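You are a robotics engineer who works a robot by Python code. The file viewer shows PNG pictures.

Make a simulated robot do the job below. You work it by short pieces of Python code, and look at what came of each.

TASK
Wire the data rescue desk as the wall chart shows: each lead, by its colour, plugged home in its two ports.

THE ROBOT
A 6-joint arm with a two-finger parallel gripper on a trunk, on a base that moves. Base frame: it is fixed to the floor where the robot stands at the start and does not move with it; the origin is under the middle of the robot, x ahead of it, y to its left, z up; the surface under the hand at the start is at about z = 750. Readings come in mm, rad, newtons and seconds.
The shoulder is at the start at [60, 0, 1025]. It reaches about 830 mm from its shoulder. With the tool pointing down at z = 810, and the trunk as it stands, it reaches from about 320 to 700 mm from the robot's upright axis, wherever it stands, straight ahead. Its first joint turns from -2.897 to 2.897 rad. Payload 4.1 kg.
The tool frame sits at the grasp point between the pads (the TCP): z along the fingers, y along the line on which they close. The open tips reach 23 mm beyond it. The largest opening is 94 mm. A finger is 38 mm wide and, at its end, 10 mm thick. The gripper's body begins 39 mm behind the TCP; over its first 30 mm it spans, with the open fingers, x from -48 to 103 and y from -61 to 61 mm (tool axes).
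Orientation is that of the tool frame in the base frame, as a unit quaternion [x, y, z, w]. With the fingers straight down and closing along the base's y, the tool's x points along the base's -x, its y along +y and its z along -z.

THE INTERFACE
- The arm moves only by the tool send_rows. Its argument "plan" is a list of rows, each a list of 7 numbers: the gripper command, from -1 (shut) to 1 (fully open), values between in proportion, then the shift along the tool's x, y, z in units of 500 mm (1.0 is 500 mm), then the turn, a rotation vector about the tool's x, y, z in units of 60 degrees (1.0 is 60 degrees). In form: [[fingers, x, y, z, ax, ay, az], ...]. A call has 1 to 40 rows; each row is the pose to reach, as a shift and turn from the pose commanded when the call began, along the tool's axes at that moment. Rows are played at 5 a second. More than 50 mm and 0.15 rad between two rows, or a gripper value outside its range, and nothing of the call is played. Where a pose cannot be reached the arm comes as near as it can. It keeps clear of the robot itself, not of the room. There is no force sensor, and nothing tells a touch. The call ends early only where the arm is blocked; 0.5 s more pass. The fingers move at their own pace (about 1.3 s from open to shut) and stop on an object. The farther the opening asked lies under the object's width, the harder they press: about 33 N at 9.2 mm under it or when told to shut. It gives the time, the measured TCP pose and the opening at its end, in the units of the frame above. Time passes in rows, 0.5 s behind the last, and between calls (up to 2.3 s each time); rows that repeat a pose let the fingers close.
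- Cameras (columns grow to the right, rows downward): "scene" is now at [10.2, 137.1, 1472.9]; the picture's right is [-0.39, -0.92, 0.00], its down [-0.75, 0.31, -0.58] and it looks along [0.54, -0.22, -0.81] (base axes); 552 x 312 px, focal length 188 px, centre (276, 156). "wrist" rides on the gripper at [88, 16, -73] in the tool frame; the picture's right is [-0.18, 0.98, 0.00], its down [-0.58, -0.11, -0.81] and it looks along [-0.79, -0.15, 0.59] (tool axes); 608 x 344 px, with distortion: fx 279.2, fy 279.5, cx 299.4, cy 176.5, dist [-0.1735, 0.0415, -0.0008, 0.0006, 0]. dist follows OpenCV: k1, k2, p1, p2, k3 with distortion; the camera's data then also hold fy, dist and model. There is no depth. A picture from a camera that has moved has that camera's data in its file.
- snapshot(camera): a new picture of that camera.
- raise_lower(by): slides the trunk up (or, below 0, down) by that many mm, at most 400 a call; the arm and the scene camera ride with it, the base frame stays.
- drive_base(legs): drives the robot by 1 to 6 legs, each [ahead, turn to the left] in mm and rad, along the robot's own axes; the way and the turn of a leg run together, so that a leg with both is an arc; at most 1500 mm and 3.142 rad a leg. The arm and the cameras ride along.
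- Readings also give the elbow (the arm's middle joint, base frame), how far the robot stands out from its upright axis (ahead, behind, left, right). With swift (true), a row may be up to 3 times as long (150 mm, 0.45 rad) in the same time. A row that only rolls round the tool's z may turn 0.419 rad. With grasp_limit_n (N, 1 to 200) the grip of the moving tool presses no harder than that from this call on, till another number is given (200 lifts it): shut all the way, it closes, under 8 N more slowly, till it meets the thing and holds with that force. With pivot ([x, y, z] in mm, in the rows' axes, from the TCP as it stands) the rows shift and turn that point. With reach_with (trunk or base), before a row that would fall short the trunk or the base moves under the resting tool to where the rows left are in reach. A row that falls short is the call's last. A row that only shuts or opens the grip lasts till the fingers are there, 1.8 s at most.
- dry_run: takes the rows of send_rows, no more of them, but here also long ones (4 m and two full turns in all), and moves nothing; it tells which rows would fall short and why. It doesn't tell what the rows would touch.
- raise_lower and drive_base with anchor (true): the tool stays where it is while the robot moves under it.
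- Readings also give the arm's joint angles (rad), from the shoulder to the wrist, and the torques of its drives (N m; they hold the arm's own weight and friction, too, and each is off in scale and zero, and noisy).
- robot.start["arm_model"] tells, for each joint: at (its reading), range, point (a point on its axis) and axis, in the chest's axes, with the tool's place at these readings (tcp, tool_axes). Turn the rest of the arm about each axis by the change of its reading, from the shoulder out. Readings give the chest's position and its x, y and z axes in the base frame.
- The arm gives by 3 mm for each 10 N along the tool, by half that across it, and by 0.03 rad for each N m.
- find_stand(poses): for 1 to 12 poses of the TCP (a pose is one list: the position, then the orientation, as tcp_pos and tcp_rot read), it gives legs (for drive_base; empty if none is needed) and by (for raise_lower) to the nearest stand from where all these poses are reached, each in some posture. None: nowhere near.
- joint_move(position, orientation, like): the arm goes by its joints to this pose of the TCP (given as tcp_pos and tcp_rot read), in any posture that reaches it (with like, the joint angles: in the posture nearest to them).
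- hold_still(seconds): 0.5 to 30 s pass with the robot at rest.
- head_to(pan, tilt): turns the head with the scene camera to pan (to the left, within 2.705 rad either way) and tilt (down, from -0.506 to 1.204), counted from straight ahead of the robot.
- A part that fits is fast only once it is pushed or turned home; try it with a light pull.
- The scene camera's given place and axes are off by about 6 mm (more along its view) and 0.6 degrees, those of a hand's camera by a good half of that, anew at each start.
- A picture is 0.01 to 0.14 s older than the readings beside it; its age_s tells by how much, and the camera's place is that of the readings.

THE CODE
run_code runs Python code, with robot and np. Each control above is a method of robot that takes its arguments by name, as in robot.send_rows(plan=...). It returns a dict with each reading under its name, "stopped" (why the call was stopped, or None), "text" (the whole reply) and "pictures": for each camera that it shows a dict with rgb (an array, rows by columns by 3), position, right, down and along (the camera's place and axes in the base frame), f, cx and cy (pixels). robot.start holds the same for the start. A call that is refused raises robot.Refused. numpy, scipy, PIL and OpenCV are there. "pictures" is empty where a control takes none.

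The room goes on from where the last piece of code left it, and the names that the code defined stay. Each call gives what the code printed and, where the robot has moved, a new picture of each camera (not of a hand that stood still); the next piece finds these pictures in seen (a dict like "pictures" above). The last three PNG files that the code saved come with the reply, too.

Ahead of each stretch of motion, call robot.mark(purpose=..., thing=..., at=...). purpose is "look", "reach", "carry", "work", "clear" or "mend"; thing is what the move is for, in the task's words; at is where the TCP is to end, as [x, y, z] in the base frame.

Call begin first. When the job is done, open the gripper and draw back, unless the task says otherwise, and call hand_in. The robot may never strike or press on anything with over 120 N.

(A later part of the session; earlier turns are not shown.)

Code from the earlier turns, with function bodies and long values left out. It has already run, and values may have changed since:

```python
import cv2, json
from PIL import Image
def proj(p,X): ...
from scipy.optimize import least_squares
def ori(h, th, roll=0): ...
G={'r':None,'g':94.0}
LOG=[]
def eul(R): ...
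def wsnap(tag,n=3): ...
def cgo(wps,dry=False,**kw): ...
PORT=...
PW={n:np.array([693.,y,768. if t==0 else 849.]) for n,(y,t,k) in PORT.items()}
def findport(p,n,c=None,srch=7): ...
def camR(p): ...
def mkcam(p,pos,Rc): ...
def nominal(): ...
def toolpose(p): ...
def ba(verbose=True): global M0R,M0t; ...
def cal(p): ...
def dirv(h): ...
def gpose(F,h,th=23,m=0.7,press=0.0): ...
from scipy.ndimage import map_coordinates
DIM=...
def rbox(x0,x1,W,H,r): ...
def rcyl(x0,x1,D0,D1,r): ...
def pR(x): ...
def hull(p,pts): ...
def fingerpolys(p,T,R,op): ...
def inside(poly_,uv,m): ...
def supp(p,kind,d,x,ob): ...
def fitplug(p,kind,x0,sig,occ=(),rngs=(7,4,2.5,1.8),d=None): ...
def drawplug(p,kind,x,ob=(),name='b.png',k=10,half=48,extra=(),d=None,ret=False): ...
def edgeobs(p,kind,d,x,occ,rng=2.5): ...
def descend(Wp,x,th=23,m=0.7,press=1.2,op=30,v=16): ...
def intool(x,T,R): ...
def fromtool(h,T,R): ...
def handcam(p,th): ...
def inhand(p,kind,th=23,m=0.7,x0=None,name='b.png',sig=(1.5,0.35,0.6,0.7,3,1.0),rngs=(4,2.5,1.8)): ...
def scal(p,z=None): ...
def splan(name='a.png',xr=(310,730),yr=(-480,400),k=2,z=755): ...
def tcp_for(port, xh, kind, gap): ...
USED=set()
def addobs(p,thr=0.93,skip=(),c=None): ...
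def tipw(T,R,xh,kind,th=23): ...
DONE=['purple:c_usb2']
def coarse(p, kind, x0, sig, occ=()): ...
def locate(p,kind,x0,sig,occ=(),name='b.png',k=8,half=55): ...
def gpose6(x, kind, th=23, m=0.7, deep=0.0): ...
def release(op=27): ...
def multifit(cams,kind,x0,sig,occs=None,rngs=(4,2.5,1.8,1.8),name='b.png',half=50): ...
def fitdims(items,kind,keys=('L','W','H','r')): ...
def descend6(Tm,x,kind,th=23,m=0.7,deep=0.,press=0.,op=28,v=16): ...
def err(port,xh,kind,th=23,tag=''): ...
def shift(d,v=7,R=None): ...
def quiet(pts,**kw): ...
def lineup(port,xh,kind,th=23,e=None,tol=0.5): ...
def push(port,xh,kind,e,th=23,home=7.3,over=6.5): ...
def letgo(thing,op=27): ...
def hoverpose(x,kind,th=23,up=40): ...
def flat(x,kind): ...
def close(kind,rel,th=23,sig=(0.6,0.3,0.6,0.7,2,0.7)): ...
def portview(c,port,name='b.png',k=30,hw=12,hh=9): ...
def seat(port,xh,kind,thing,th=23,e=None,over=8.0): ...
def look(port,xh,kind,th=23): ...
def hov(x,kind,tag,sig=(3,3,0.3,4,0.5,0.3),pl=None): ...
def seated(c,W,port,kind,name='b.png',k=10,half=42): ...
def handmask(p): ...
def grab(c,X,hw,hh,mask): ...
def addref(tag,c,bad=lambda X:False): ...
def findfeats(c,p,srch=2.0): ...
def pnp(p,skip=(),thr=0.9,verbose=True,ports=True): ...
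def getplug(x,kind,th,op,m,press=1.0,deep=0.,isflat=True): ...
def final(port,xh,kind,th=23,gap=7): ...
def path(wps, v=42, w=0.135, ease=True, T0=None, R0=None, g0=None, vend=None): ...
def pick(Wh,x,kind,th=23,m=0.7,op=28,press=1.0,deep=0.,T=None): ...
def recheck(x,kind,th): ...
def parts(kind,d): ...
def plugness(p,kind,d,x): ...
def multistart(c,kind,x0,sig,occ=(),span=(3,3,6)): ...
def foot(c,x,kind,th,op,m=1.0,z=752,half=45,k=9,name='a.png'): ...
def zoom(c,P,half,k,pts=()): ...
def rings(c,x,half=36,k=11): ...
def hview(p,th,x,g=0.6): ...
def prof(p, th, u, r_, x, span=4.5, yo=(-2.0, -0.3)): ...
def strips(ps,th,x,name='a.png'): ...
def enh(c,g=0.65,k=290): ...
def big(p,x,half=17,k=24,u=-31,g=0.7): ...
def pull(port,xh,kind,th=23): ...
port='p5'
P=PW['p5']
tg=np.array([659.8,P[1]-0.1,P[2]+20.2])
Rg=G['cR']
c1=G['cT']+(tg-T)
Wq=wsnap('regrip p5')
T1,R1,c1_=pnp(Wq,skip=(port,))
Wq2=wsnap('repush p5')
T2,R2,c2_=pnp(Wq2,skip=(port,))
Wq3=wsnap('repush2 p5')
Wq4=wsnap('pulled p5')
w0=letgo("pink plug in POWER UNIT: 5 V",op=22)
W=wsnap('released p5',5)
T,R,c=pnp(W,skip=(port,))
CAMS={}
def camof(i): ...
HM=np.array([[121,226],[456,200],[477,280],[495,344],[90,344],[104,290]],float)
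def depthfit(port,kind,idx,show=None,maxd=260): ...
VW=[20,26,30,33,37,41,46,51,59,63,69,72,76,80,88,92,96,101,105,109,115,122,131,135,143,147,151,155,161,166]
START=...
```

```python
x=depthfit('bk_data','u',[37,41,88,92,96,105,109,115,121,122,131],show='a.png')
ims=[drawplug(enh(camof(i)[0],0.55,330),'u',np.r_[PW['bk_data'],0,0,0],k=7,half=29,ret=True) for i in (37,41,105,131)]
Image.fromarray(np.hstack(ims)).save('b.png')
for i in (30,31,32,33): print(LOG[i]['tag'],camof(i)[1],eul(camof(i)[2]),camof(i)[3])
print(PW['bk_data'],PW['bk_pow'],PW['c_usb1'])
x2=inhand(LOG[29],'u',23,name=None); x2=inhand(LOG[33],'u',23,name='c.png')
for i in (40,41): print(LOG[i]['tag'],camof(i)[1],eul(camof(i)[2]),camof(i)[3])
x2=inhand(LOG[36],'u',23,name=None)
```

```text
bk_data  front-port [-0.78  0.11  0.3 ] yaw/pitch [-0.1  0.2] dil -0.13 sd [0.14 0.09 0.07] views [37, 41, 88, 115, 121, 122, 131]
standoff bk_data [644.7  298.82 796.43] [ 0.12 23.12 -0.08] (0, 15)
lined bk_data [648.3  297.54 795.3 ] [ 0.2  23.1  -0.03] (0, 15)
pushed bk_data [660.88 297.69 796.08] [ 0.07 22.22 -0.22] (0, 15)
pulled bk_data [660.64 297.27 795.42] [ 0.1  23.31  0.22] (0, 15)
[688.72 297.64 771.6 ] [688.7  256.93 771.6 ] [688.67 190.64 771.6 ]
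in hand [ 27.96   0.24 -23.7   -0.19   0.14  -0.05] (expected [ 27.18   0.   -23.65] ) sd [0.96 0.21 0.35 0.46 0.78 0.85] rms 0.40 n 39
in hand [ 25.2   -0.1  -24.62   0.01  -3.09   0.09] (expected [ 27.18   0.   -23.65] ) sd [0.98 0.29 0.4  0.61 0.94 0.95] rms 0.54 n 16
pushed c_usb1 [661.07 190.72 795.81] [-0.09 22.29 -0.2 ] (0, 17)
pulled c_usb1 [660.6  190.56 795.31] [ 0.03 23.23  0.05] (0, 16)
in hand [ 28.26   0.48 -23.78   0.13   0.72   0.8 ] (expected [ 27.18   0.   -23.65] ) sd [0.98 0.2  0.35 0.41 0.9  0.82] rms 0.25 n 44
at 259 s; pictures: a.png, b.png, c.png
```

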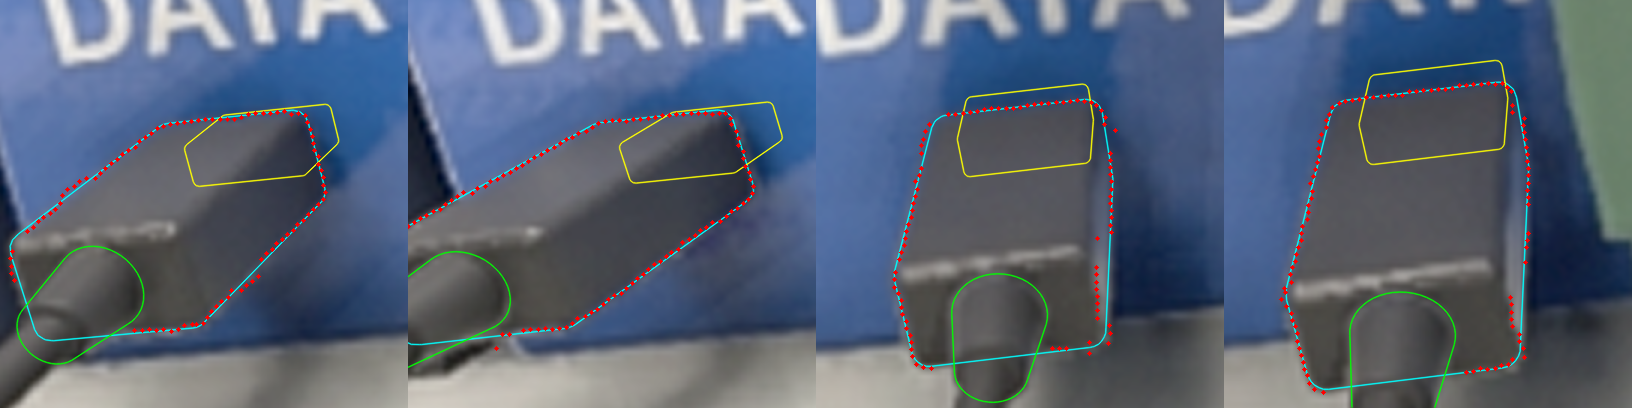

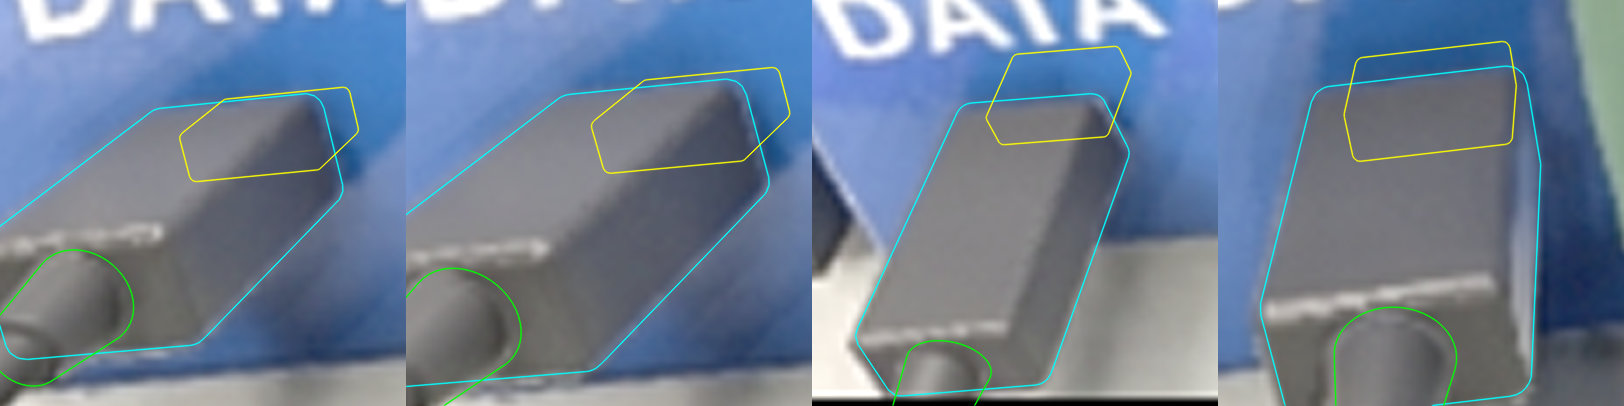

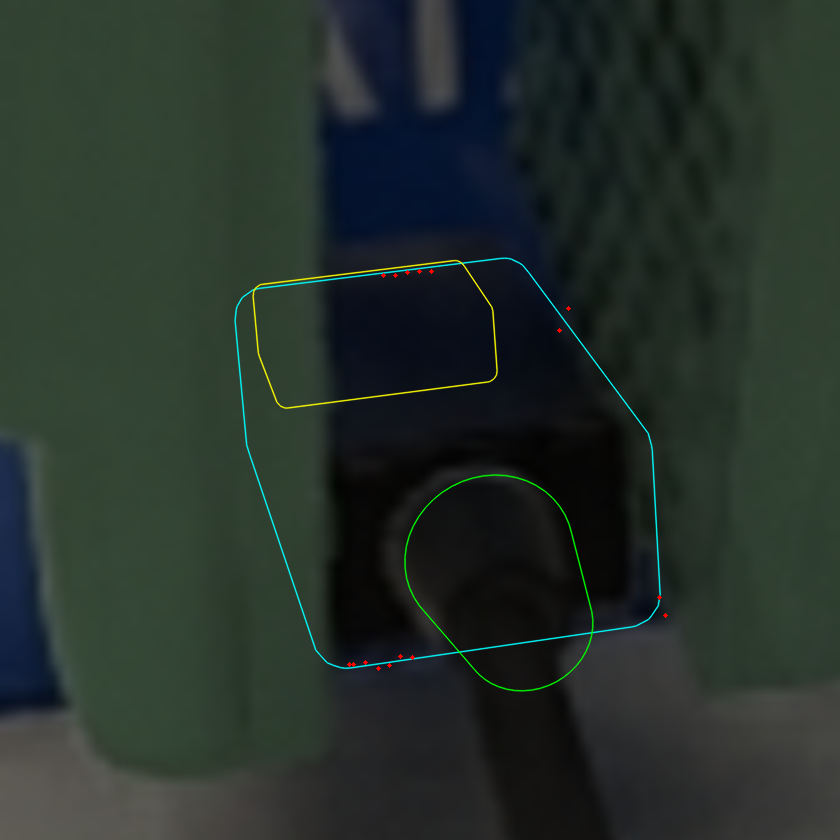

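```python
def labeldepth(port,idx,dz=(10,24),dy=17):
    P=PW[port]; ys=np.arange(-dy,dy,0.3); zs=np.arange(dz[0],dz[1],0.3); Y,Z=np.meshgrid(ys,zs); res=[]; use=[]
    for i in idx:
        c=camof(i)[0]; uv=proj(c,np.stack([Y*0,Y,Z],-1)+P); m=handmask(LOG[i])
        if sum(camof(i)[3])<6 or np.linalg.norm(c['position']-P)>260: continue
        if uv[...,0].min()<3 or uv[...,0].max()>604 or uv[...,1].min()<3 or uv[...,1].max()>340: continue
        if m[uv[...,1].astype(int),uv[...,0].astype(int)].mean()>0.0: continue
        use.append(i)
    if len(use)<2: print(port,'too few',use); return
    ds=np.arange(-2.5,2.51,0.1)
    for d in ds:
        ims=[]
        for i in use:
            c=camof(i)[0]; uv=proj(c,np.stack([Y*0+d,Y,Z],-1)+P)-0.5
            a=map_coordinates(LOG[i]['rgb'].astype(float).mean(-1),[uv[...,1],uv[...,0]],order=1); a=cv2.GaussianBlur(a,(0,0),1.5)-cv2.GaussianBlur(a,(0,0),9); ims.append(a/np.linalg.norm(a))
        res.append(np.linalg.norm(np.mean(ims,0))**2)
    print('%-8s'%port,'label plane offset %.2f'%ds[np.argmax(res)],'score %.2f'%max(res),use)
for q,s0 in START.items(): labeldepth(q,[i for i in VW+[121] if i>=min(s0,26)])
```

```text
c_usb2   label plane offset 0.00 score 0.95 [37, 41, 59, 63, 69, 92, 96, 101, 105, 109, 131, 135, 143]
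h_in     label plane offset 0.00 score 0.98 [63, 69, 72, 76, 80, 155, 161, 166]
bk_data  label plane offset 0.00 score 0.99 [37, 41, 88, 96, 101, 105, 109]
c_usb1   label plane offset -0.10 score 0.98 [30, 33, 46, 51, 96, 101, 105, 109]
c_pow    label plane offset 0.00 score 0.94 [33, 37, 41, 59, 101, 105, 109, 115, 131, 135, 143, 121]
p19      label plane offset 0.00 score 0.98 [46, 51, 92, 147, 155, 161, 166]
p15      label plane offset 0.00 score 0.98 [51, 135, 143, 147, 151]
h_out2   label plane offset 0.30 score 0.98 [26, 147, 151, 161, 166]
c_vid    label plane offset 0.00 score 0.91 [30, 33, 101, 105, 109, 115, 131, 135, 121]
m_pow    label plane offset -0.90 score 1.00 [30, 33]
m_vid too few []
bk_pow   label plane offset 0.00 score 0.98 [37, 41, 46, 88, 92, 96, 101, 105, 109]
p12      label plane offset -0.10 score 0.98 [41, 46, 51, 69, 72, 88, 92, 96, 101, 155, 161, 166]
h_pow    label plane offset -0.10 score 0.96 [59, 63, 69, 72, 76, 80, 143]
p5       label plane offset 0.10 score 0.99 [26, 59, 63, 135, 143, 147, 151]
at 259 s; pictures: none, as the robot has not moved
```

```python
def wire(c,x,kind='u',half=22,k=9,u0=-27):
    d=DIM[kind]; R=pR(x); cc=proj(c,x[:3]+[u0,0,0]); x0,y0=int(cc[0]-half),int(cc[1]-half)
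    M=np.float32([[k,0,-x0*k+(k-1)/2],[0,k,-y0*k+(k-1)/2]]); im=cv2.warpAffine(c['rgb'],M,(2*half*k,2*half*k),flags=cv2.INTER_LANCZOS4)
    w,h,L=d['W']/2-0.45,d['H']/2-0.45,d['L']-0.45
    for q in ([[-L,w,h],[-L,-w,h],[-L,-w,-h],[-L,w,-h],[-L,w,h]],[[-L,w,h],[0,w,h],[0,-w,h],[-L,-w,h]]):
        cv2.polylines(im,[(((proj(c,np.array(q)@R.T+x[:3])-[x0,y0])*k-0.5)*16).astype(np.int32)],False,(0,255,255),1,cv2.LINE_AA,4)
    return im[::-1,::-1]
r1=[wire(enh(camof(i)[0],0.55,330),np.r_[PW['bk_data'],0,0,0]) for i in (37,88,105,131)]
r2=[wire(enh(camof(i)[0],0.55,330),np.r_[PW['c_usb1'],0,0,0]) for i in (51,88,105,131)]
Image.fromarray(np.vstack([np.hstack(r1),np.hstack(r2)])).save('a.png')
```

```text
at 259 s; pictures: a.png
```

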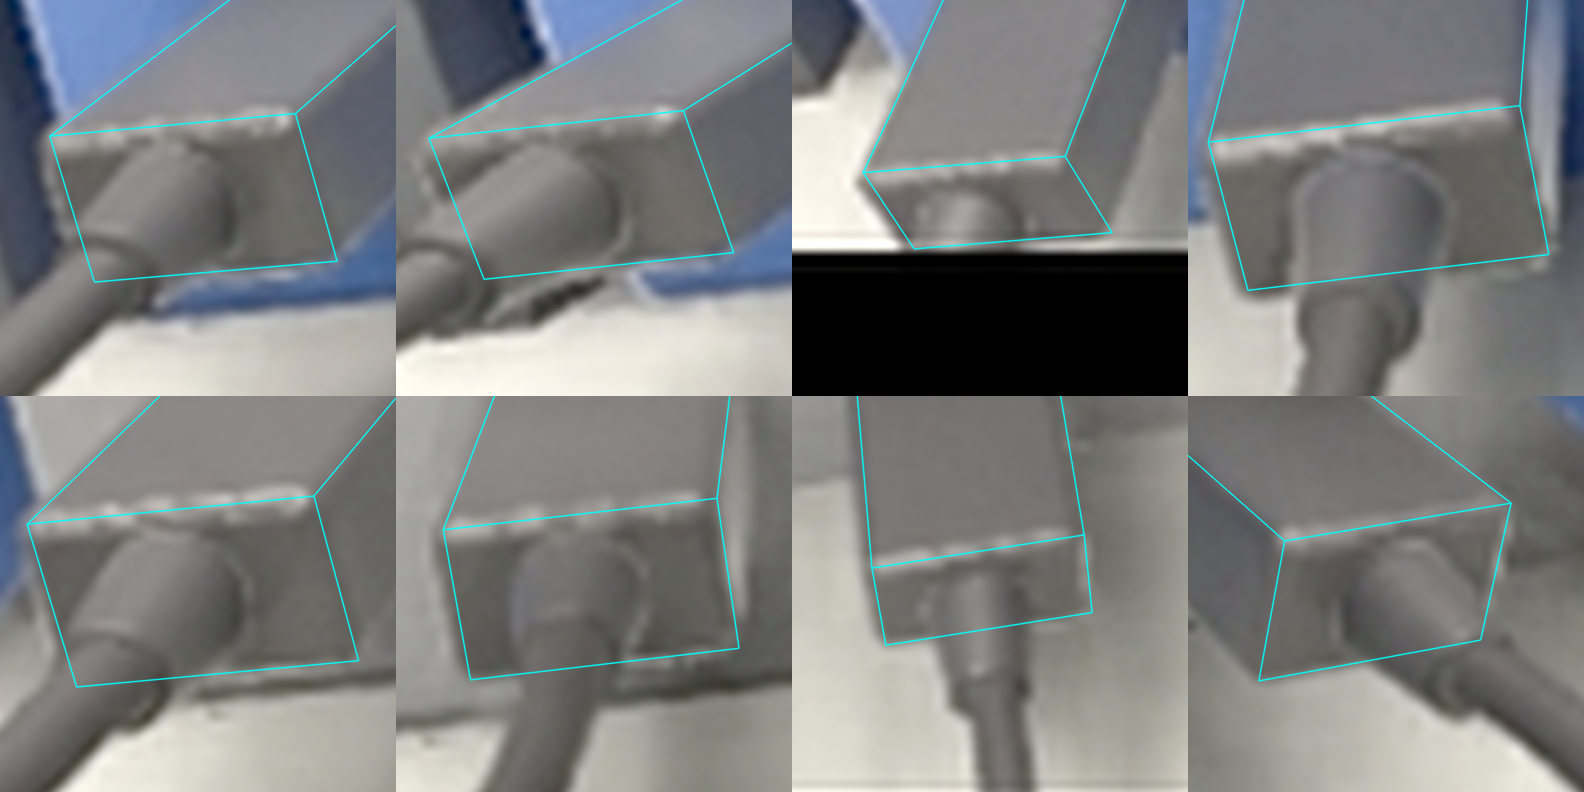

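```python
_ff=findfeats; CAMS_all=CAMS; CAMS={}
findfeats=lambda c,p,s:[o for o in _ff(c,p,s) if o[1][1]<222 and o[1][2]<830]
try:
    idx=[37,41,46,51,88,92,96,101,105,109,115,121,131]
    for q in ('bk_data','bk_pow','c_usb1','c_vid'): labeldepth(q,idx)
    labeldepth('m_pow',[30,33,37,41,88,92,96,101,105,109,115,131,135],dz=(12,22)); labeldepth('m_vid',[30,33,37,41,88,92,96,101,105,109,115,131,135],dz=(12,22))
    depthfit('bk_data','u',idx)
finally:
    findfeats=_ff; CAMS=CAMS_all
```

```text
bk_data  label plane offset 0.20 score 0.96 [37, 41, 88, 96, 101, 105, 109]
bk_pow   label plane offset 0.10 score 0.97 [37, 41, 46, 88, 92, 96, 101, 105, 109]
c_usb1   label plane offset 0.00 score 0.98 [46, 51, 96, 101, 105, 109]
c_vid    label plane offset 0.00 score 0.89 [101, 105, 109, 115, 121, 131]
m_pow    label plane offset -2.00 score 1.00 [30, 33]
m_vid too few []
bk_data  front-port [-0.5  -0.01  0.16] yaw/pitch [-0.   0.3] dil -0.12 sd [0.13 0.07 0.1 ] views [37, 41, 88, 115, 121, 131]
at 259 s; pictures: none, as the robot has not moved
```

```python
xg_=flat([451,-205,0,92],'u'); Th,Rh=hoverpose(xg_,'u',12)
robot.mark(purpose="reach",thing="green lead's plug",at=list(Th))
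wp=[w0,(np.array([590,-140,852.]),ori(10,21),25.5),(Th+[40,22,30],ori(72,13),25.5),(Th+[-1,-1.5,-0.5],Rh,25.5)]
cgo(wp,dry=True); cgo(wp)
x=hov(xg_,'u','green L'); foot(G['ch'],flat(x,'u'),'u',12,25.5,name='b.png',half=55,k=8)
```

```text
every row is in reach
t 262.0 tcp [453.5, -231.1, 816.8] h/tilt/roll [92.17 11.76 -0.3 ] open 25.4 q [0.639, 0.492, 0.0, 1.845, 0.201, 0.941, -2.381] chest [35.2, 0.4, 940.1] stopped None
plug [ 452.67 -204.04  754.95   96.69    0.07   -0.03] sd [0.09 0.32 0.28 0.31 0.43 0.29] rms 0.45 n 105
at 262 s; pictures: scene, wrist, c.png, a.png, b.png
```

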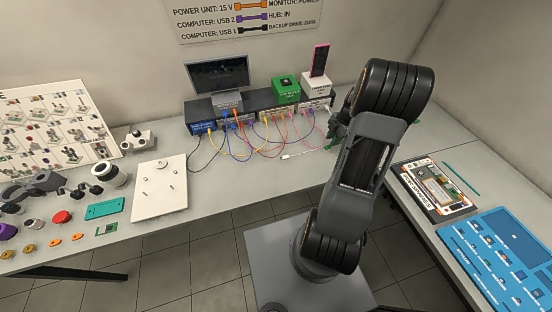

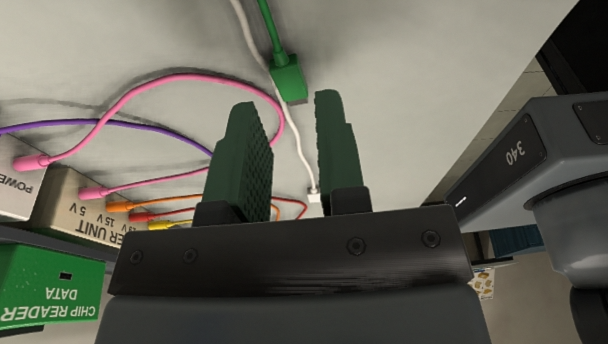

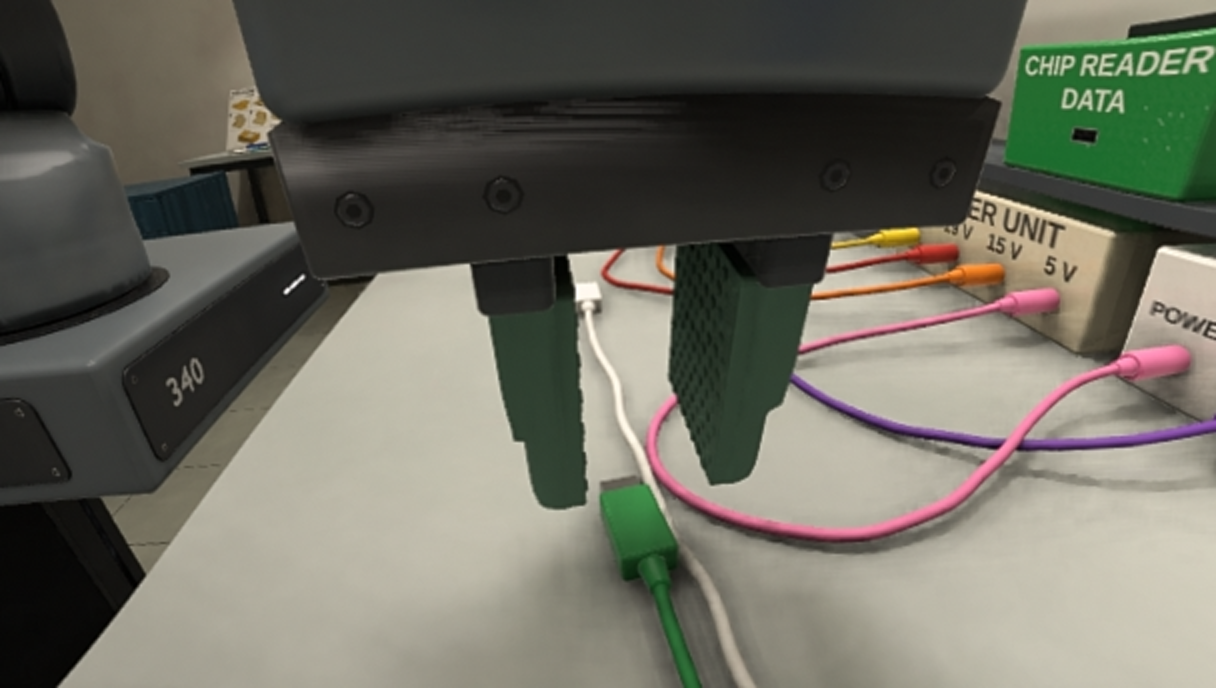

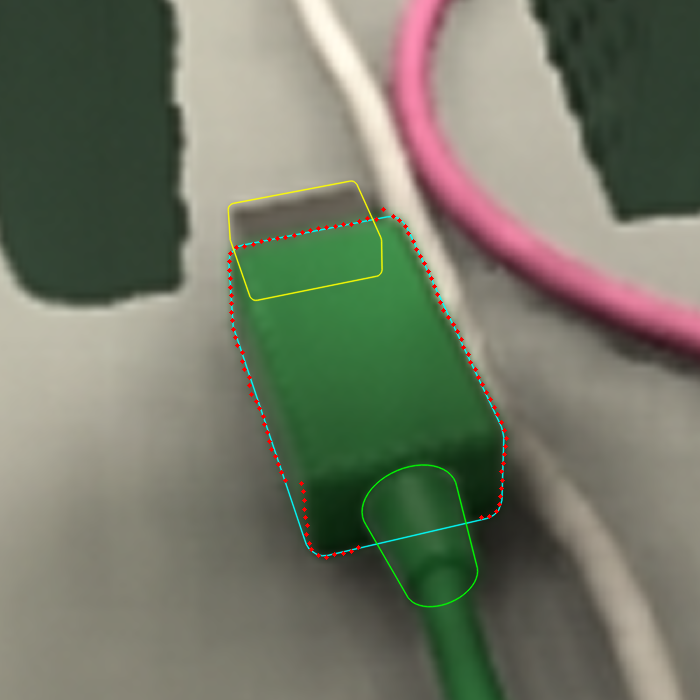

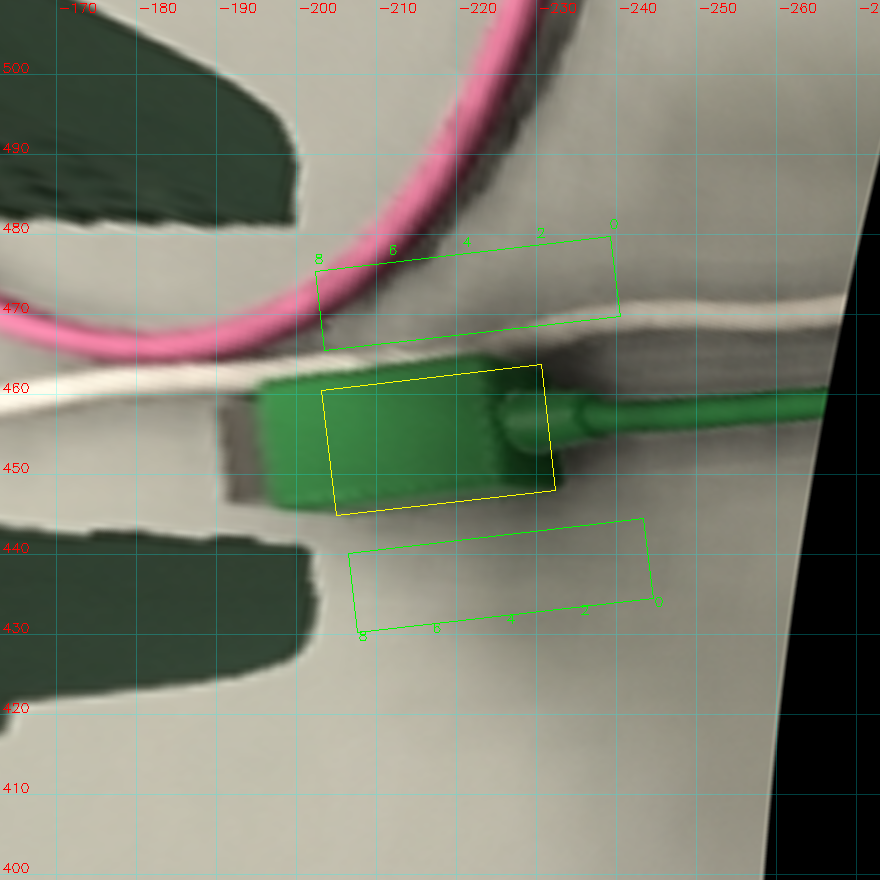

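```python
x=flat(x,'u'); Tg,Rg=gpose6(x,'u',12,1.3); ec=G['cT']-toolpose(G['Wh'])[0]; Tc=Tg+ec; fw=dirv(x[3]); lf=dirv(x[3]+90)
A=Tc+10*fw+[0,0,5.0]; B=A+21*lf; C=Tc+16.5*lf+[0,0,-0.8]
quiet(path([(A+[0,0,14],Rg,25.5),(A,Rg,25.5)],T0=G['cT'],R0=G['cR'],v=14)+path([(B,Rg,25.5)],T0=A,R0=Rg,v=7,ease=False)+path([(C+[0,0,4],Rg,25.5),(C,Rg,25.5)],T0=B,R0=Rg,v=6,ease=False))
Wt=wsnap('down',2); T,R=toolpose(Wt); c=cal(Wt); print(T,G['T']-G['cT'])
x1,ob=multistart(c,'u',x+np.r_[16*lf,0,0,0],(3,3,0.3,5,0.5,0.4),fingerpolys(c,T,R,Wt['open']),span=(3,3,6))
rel=ori(0,12)@R.T@(x1[:3]-T); print('rel',rel,'yaw',x1[3]-eul(R)[0]); G['imd']=drawplug(c,'u',x1,ob,half=42,k=8,ret=True); Image.fromarray(G['imd']).save('b.png')
foot(c,flat(x1,'u'),'u',12,25.5,name='a.png',half=45,k=8)
```

```text
[ 438.57 -230.49  779.15] [1.16 2.04 4.19]
plug [ 436.33 -204.86  754.84   98.24   -0.2    -0.11] sd [0.1  0.48 0.25 0.35 0.41 0.37] rms 0.47 n 100
rel [ 25.7   -0.72 -24.32] yaw 1.3142309932341618
at 265 s; pictures: scene, wrist, b.png, a.png
```

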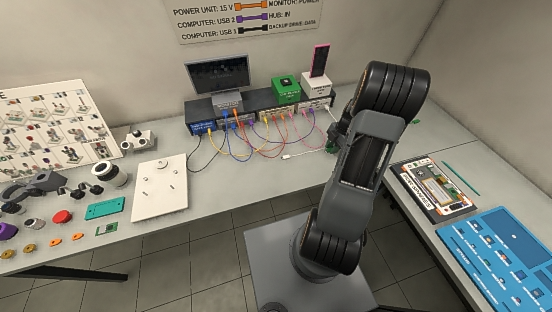

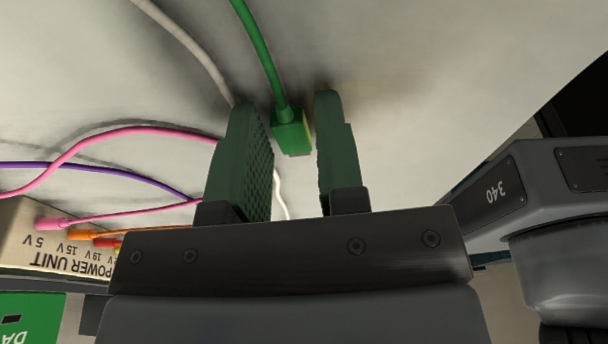

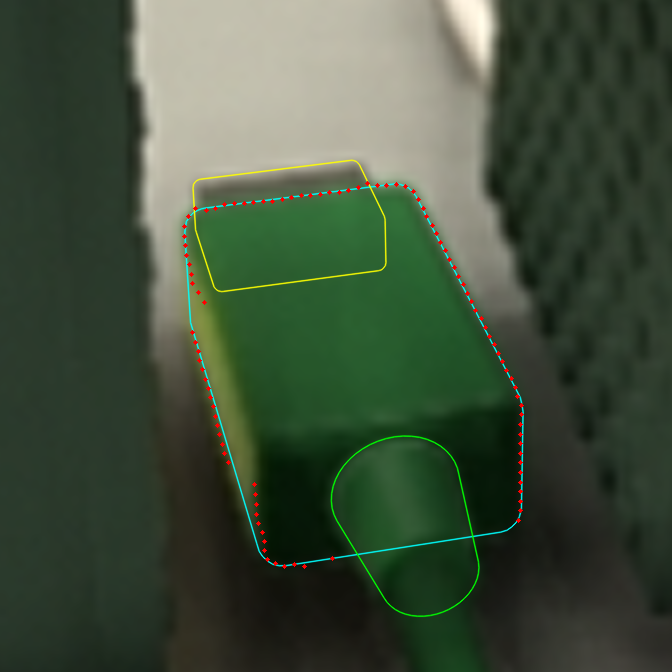

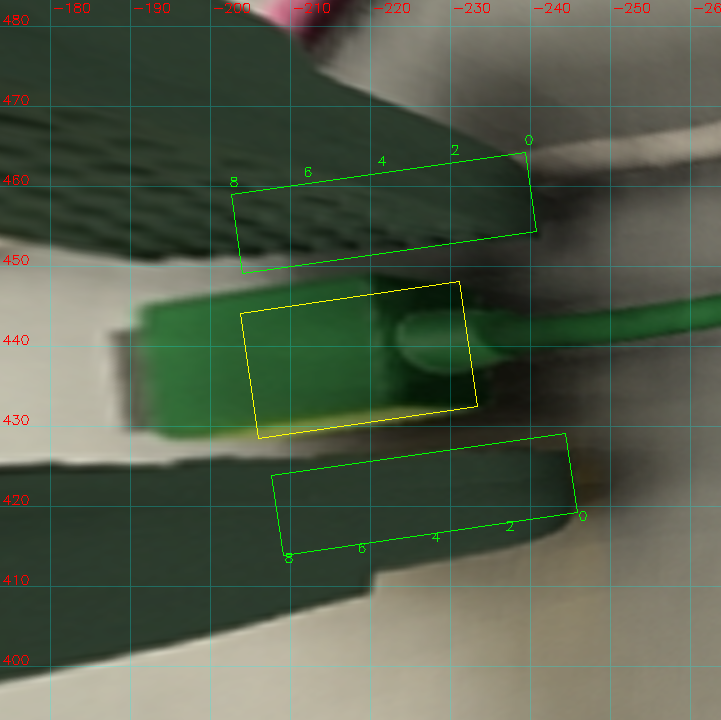

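```python
robot.mark(purpose="mend",thing="green lead's plug",at=[432,-230,776.5])
c0=G['cT'].copy(); A=c0+[0,0,6.5]; B=A+7.5*lf+1.0*fw; C=c0+6*lf+1.0*fw+[0,0,0.2]
quiet([(A,Rg,25.5),(A,Rg,19.5)]+path([(B,Rg,19.5)],T0=A,R0=Rg,v=4,ease=False,g0=19.5)+[(C+[0,0,3],Rg,19.5),(C,Rg,19.5)])
Wt=wsnap('down',2); T,R=toolpose(Wt); c=cal(Wt); print(T,G['T']-G['cT'],Wt['open'])
x1,ob=multistart(c,'u',flat(x1,'u')+np.r_[6*lf,0,0,0],(3,3,0.3,5,0.5,0.4),fingerpolys(c,T,R,Wt['open']),span=(2,2,4))
rel=ori(0,12)@R.T@(x1[:3]-T); print('rel',rel,'yaw',x1[3]-eul(R)[0]); G['imd']=drawplug(c,'u',x1,ob,half=42,k=8,ret=True); Image.fromarray(G['imd']).save('b.png')
if rel[2]>-22.4 and 23.6<rel[0]<26.8: xh=close('u',np.array([rel[0],0,rel[2]]),12,sig=(0.4,0.25,0.5,0.6,0.8,0.5))
```

```text
[ 432.79 -230.72  776.48] [1.84 1.44 2.09] 19.3
plug [ 428.57 -206.91  754.76   99.82   -0.18    0.03] sd [0.26 0.5  0.26 0.64 0.44 0.39] rms 0.53 n 66
rel [ 24.11   1.33 -21.76] yaw 2.8559019116470097
opening 15.3
in hand [ 24.26   0.27 -21.66  -0.45   0.06  -0.01] (expected [ 24.11   0.1  -21.76] ) sd [0.35 0.18 0.23 0.43 0.54 0.47] rms 0.32 n 28
at 267 s; pictures: scene, wrist, b.png
```

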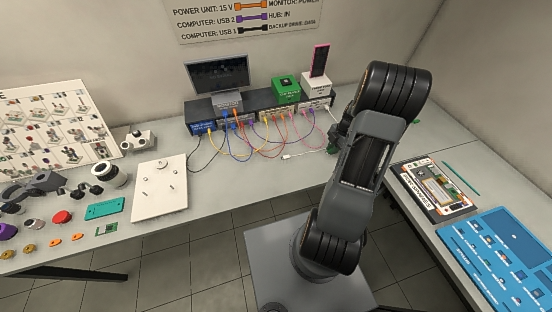

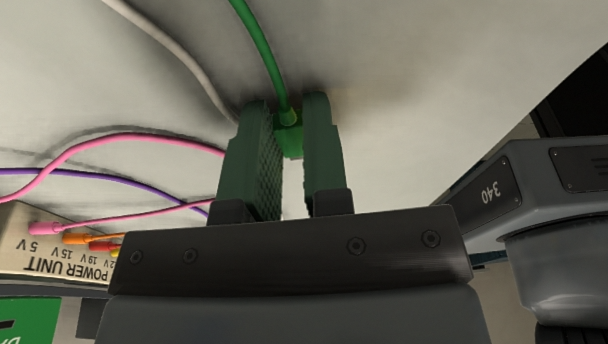

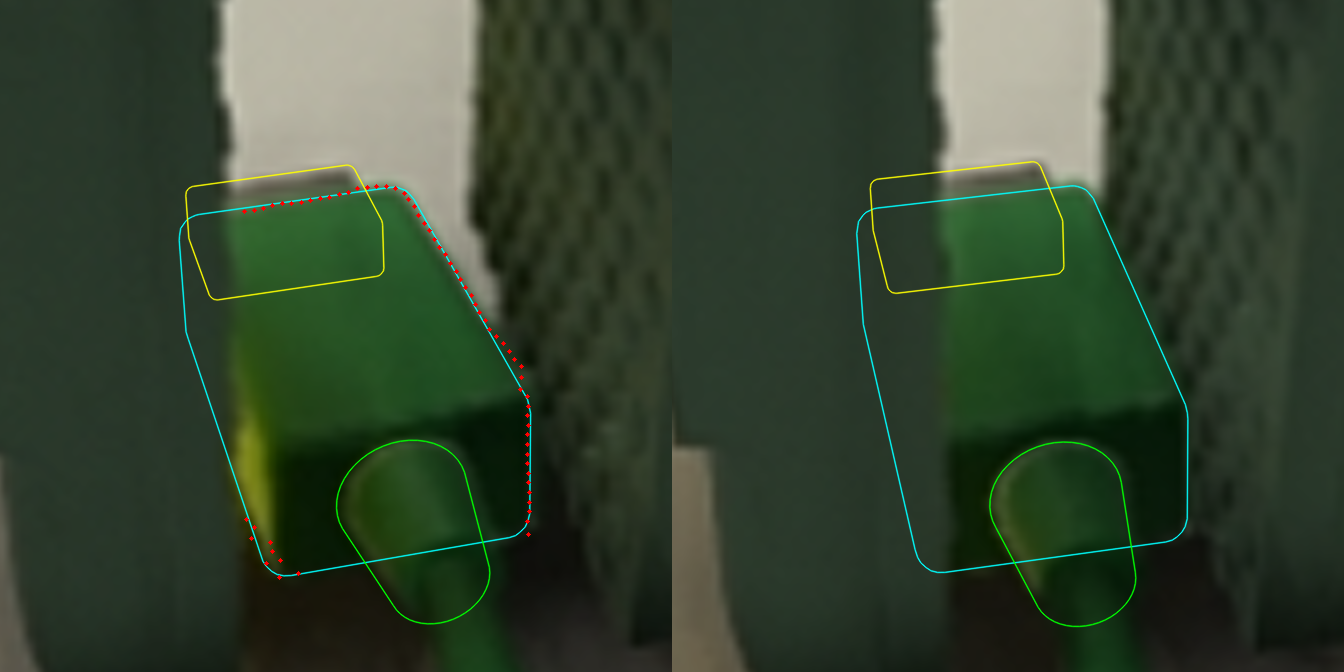

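```python
xh=np.array([24.25,0.2,-21.65,0,0,0]); port='chip'
robot.mark(purpose="carry",thing="green plug to CHIP READER: DATA",at=list(tcp_for(port,xh,'u',7)))
wp1=[(G['cT']+[-2,6,40],G['cR'],0),(np.array([428,-150,930.]),ori(92,12),0),(np.array([438,-50,1045.]),ori(70,12),0)]
fin=[(p+[-1,-0.3,-0.7],R_,g) for p,R_,g in final(port,xh,'u',12,gap=7)]
wp2=[(np.array([490,-60,1020.]),ori(42,12),0),(np.array([565,-108,930.]),ori(8,12),0),(np.array([604,-121,884.]),ori(0,12),0)]+fin
cgo(wp1+wp2,dry=True,v=36); cgo(wp1+wp2,v=36)
e=look(port,xh,'u',12)
```

```text
every row is in reach
t 272.4 tcp [651.1, -121.4, 876.2] h/tilt/roll [ 0.13 12.29  0.1 ] open 15.3 q [0.23, 0.639, 0.0, 1.403, 0.065, 0.892, -0.269] chest [35.6, 1.0, 941.5] stopped None
standoff tip-port [-5.75 -0.24  1.09] ang [0.19 0.29 0.17] T-cmd [2.14 1.19 1.62] tau [-0.03, -26.93, -0.22, -4.75, 0.04, -0.39, -0.04]
pnp ['h_out1', 'dock'] +30 labels corr [-1.07  0.03 -0.5   1.26  0.44  0.88] rms 0.21 T [ 650.07 -121.81  876.29] eul [ 0.19 12.29  0.17]
in hand [ 24.29   0.27 -21.66   0.11   0.09  -0.11] (expected [ 24.25   0.2  -21.65] ) sd [0.36 0.16 0.24 0.4  0.67 0.48] rms 0.42 n 27
at 272 s; pictures: scene, wrist, b.png
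```

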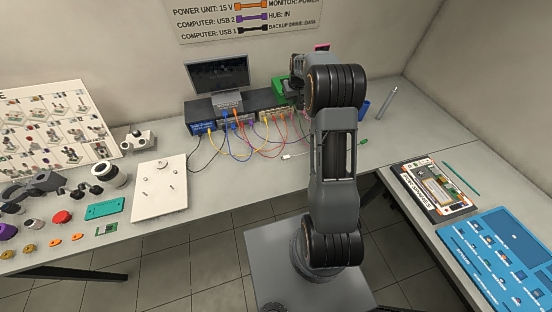

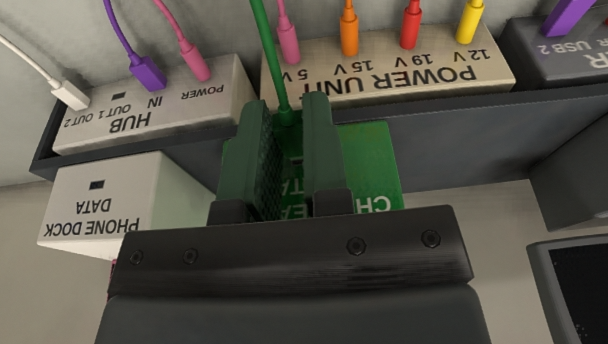

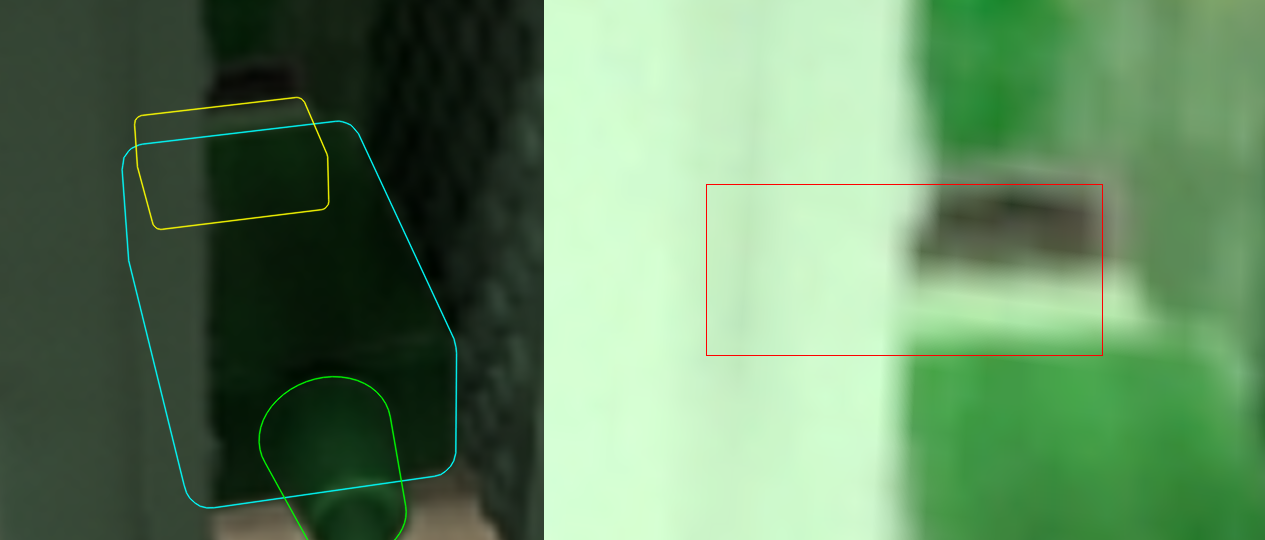

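```python
n=len(LOG)-1; ih=[i for i,p in enumerate(LOG) if p['tag']=='hover green L'][0]
for q in ('p5','h_pow','p15','p12','h_out2'): x=depthfit(q,PORT[q][2],[i for i in VW if i>=START[q]]+[n],show='a.png' if q=='p5' else None); 
for q in ('p5','h_pow','p15','p19','p12'): x=depthfit(q,PORT[q][2],[n])
x=depthfit('p5','b',[166,n])
if x[0]-PW['p5'][0]>-0.45:
    ok=seat(port,xh,'u',"green plug in CHIP READER: DATA",th=12,e=e)
    seated(G['c'],G['W'],port,'u')
```

```text
p5       front-port [-0.23  0.16  0.26] yaw/pitch [0.4 3.3] dil 0.25 sd [0.32 0.1  0.18] views [166, 171]
h_pow    front-port [0.03 0.24 0.1 ] yaw/pitch [0.9 1.1] dil 0.29 sd [0.18 0.09 0.12] views [151, 155, 161, 166, 171]
p15      front-port [0.04 0.01 0.21] yaw/pitch [0.  0.1] dil 0.15 sd [0.1  0.05 0.07] views [135, 143, 147, 151, 155, 161, 166, 171]
p12      front-port [-0.28 -0.08 -0.16] yaw/pitch [-0.7  0.7] dil 0.31 sd [0.13 0.08 0.1 ] views [143, 155, 161, 166]
h_out2   front-port [ 0.24 -0.05  0.12] yaw/pitch [ 0.  -0.8] dil -0.05 sd [0.34 0.27 0.16] views [147, 151]
p5       front-port [-0.18  0.06  0.  ] yaw/pitch [-0.   1.4] dil 0.12 sd [0.45 0.15 0.3 ] views [171]
h_pow    front-port [-0.02  0.13 -0.06] yaw/pitch [0.1 0.1] dil 0.06 sd [0.46 0.23 0.28] views [171]
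p15      front-port [0.37 0.05 0.02] yaw/pitch [-0.1  0.9] dil 0.06 sd [0.45 0.15 0.29] views [171]
p19 no view
p12 no view
p5       front-port [-0.23  0.16  0.26] yaw/pitch [0.4 3.3] dil 0.25 sd [0.32 0.1  0.18] views [166, 171]
lined tip-port [-2.75  0.16  0.34] ang [0.21 0.41 0.14] T-cmd [1.85 1.34 1.74] tau [-0.16, -25.78, -0.35, -5.06, 0.01, -0.19, -0.01]
pushed tip-port [ 8.19 -0.17  0.09] ang [ 0.21 -0.77  0.33] T-cmd [-5.81  1.07  2.51] tau [-3.0, -26.63, -0.27, -8.28, 0.7, -4.99, 0.02]
pulled tip-port [ 8.06 -0.11  0.19] ang [0.11 0.35 0.07] T-cmd [2.75 1.28 1.77] tau [-0.09, -25.12, -0.31, -3.75, 0.19, 0.42, -0.1]
HOLDS
chip front-port [ 0.56 -0.04  0.08] ang [0.59 1.07 0.19] sd [0.8  0.28 0.28 0.87 1.54 1.28] rms 0.30 n 16
at 275 s; pictures: scene, wrist, a.png, b.png
```

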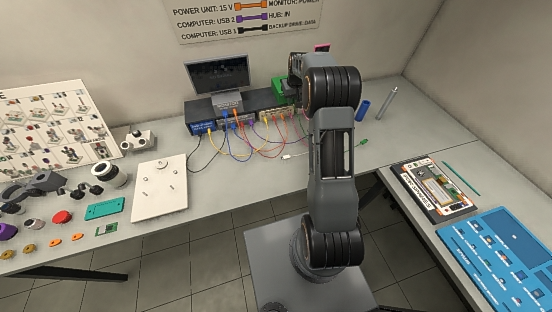

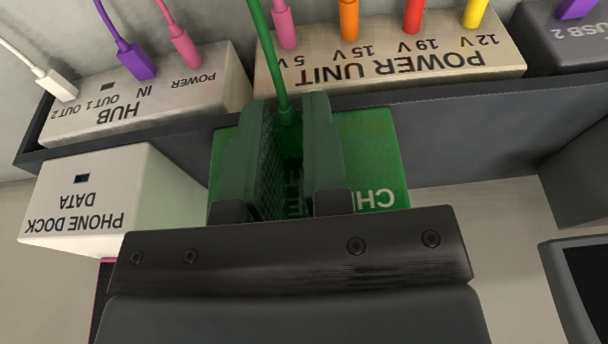

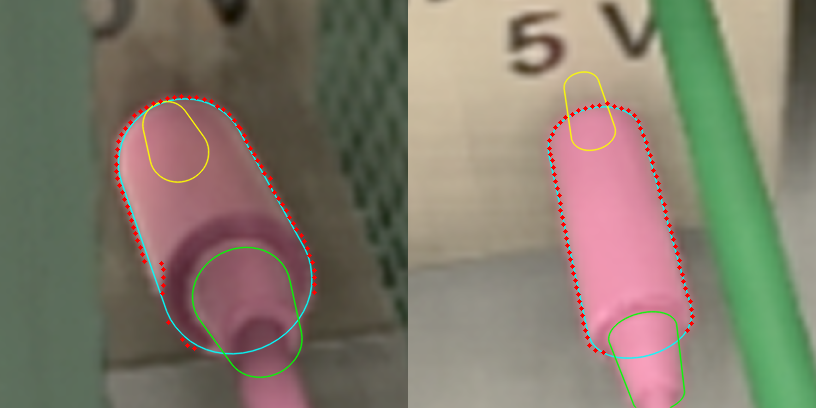

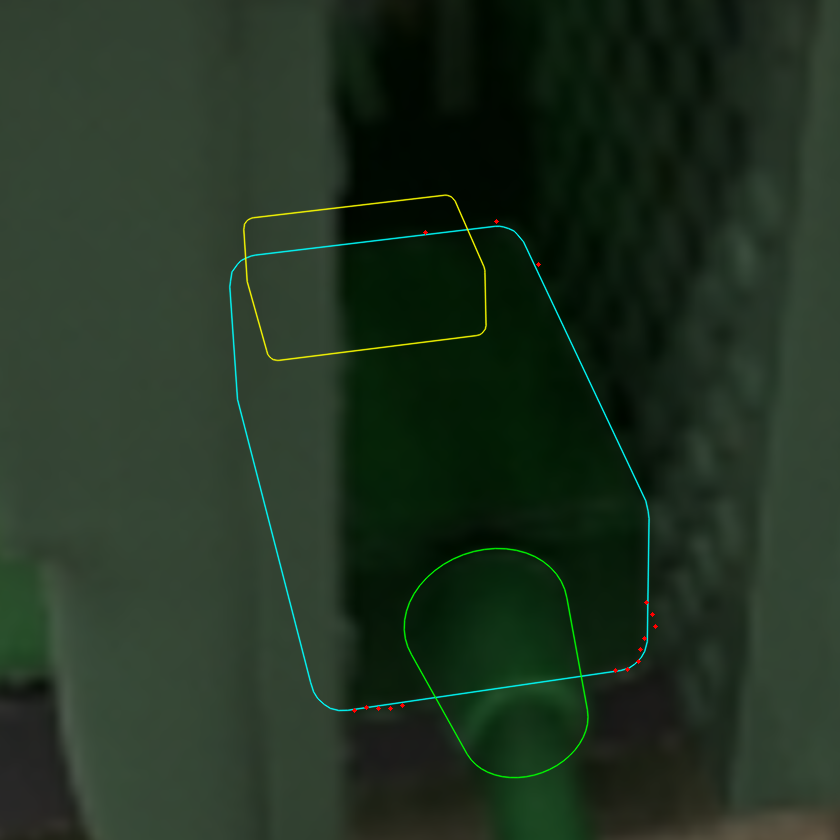

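```python
w0=letgo("green plug in CHIP READER: DATA",op=26)
W=wsnap('released chip',4); T,R,c=pnp(W,skip=(port,)); Image.fromarray(wire(enh(c,0.5,380),np.r_[PW['chip'],0,0,0],half=40,k=9,u0=-16)).save('b.png')
S=splan('c.png',xr=(300,730),yr=(-620,60),k=2.2)
```

```text
pnp ['h_out1', 'dock'] +28 labels corr [ 0.31 -0.66  0.01  3.2  -1.16  1.76] rms 0.21 T [ 662.76 -121.36  874.2 ] eul [ 0.11 11.91  0.2 ]
at 276 s; pictures: scene, wrist, b.png, c.png
```

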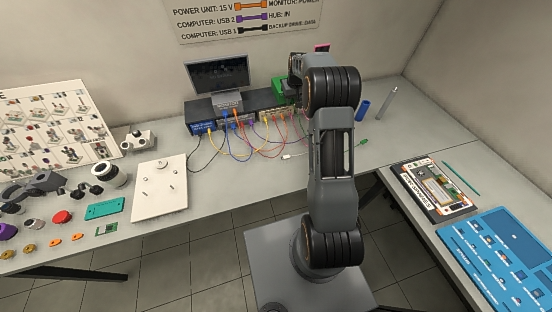

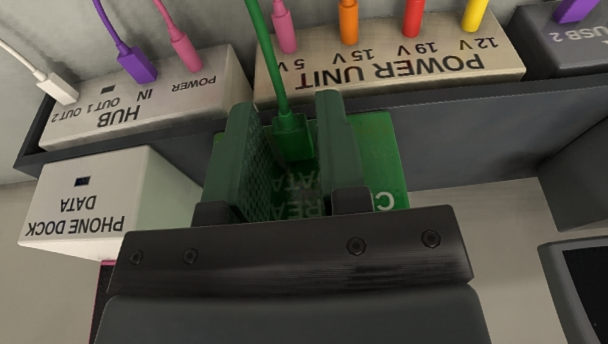

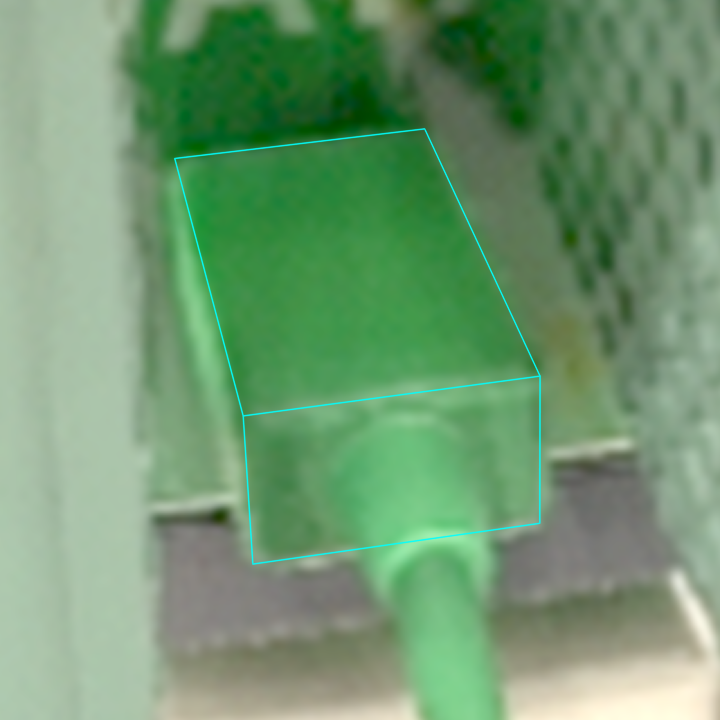

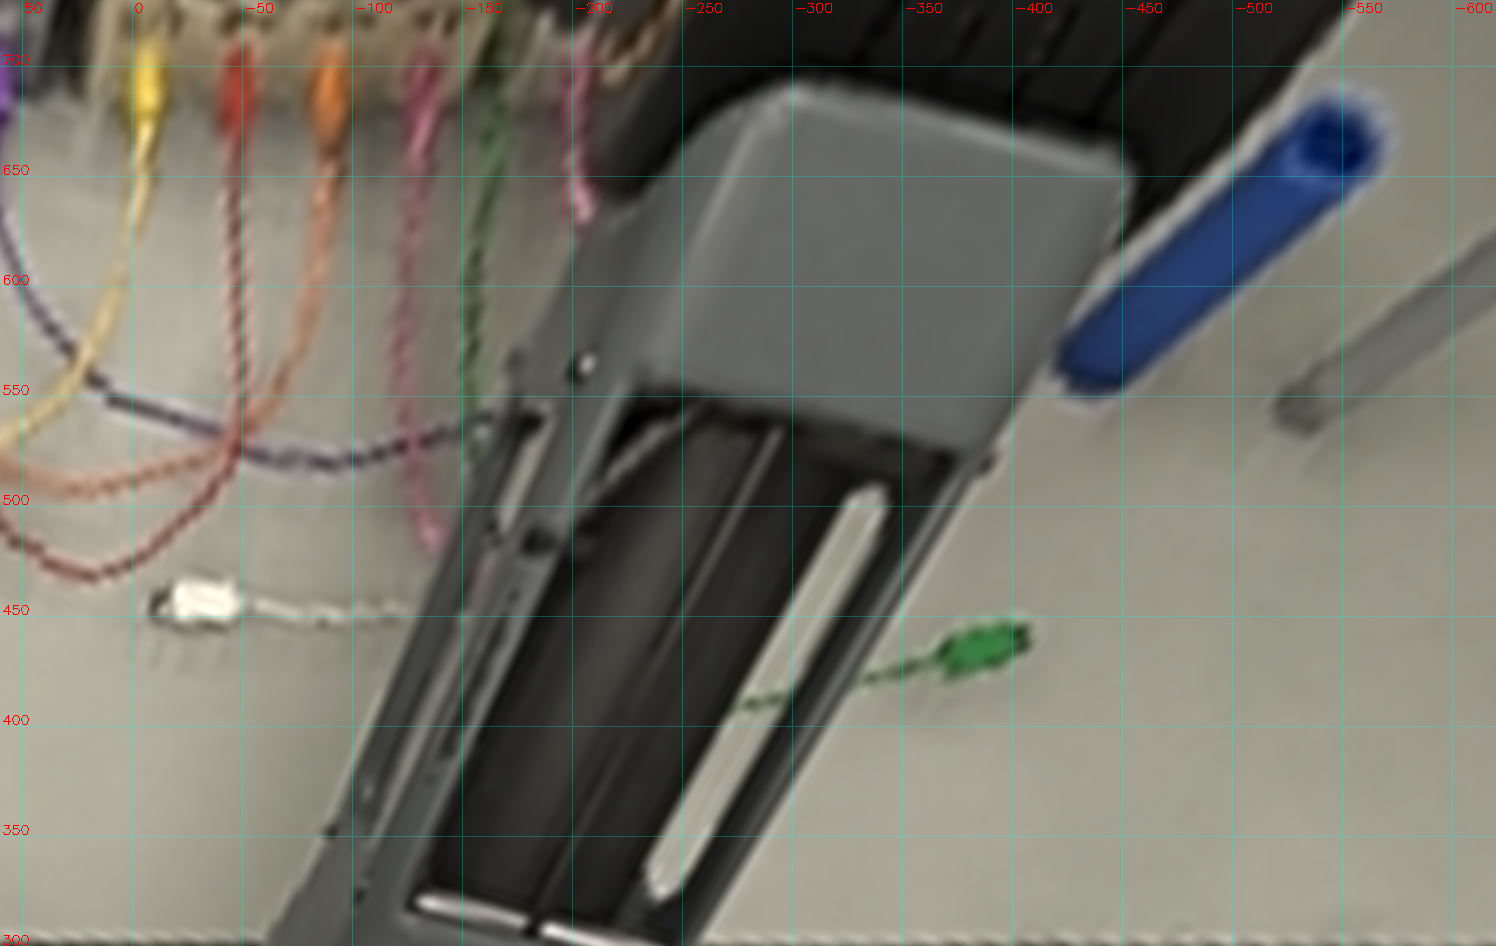

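```python
xg_=flat([439,-399,0,-73],'u'); Th,Rh=hoverpose(xg_,'u',23)
robot.mark(purpose="reach",thing="green lead's free plug",at=list(Th))
wp=[w0,(np.array([585,-150,912.]),ori(-8,14),26),(np.array([480,-280,895.]),ori(-50,20),26),(Th+[6,24,24],ori(-70,23),26),(Th+[-1,-1.3,-1],Rh,26)]
cgo(wp,dry=True); cgo(wp)
x=hov(xg_,'u','green R')
```

```text
every row is in reach
t 279.3 tcp [431.3, -369.5, 816.8] h/tilt/roll [-72.94  23.04   0.26] open 25.6 q [0.768, 0.49, 0.0, 1.89, -0.449, 0.443, 0.883] chest [34.0, -0.3, 939.4] stopped None
plug [ 439.86 -398.67  754.92  -75.83    0.     -0.07] sd [0.11 0.41 0.26 0.29 0.43 0.28] rms 0.37 n 102
at 279 s; pictures: scene, wrist, c.png, a.png
```

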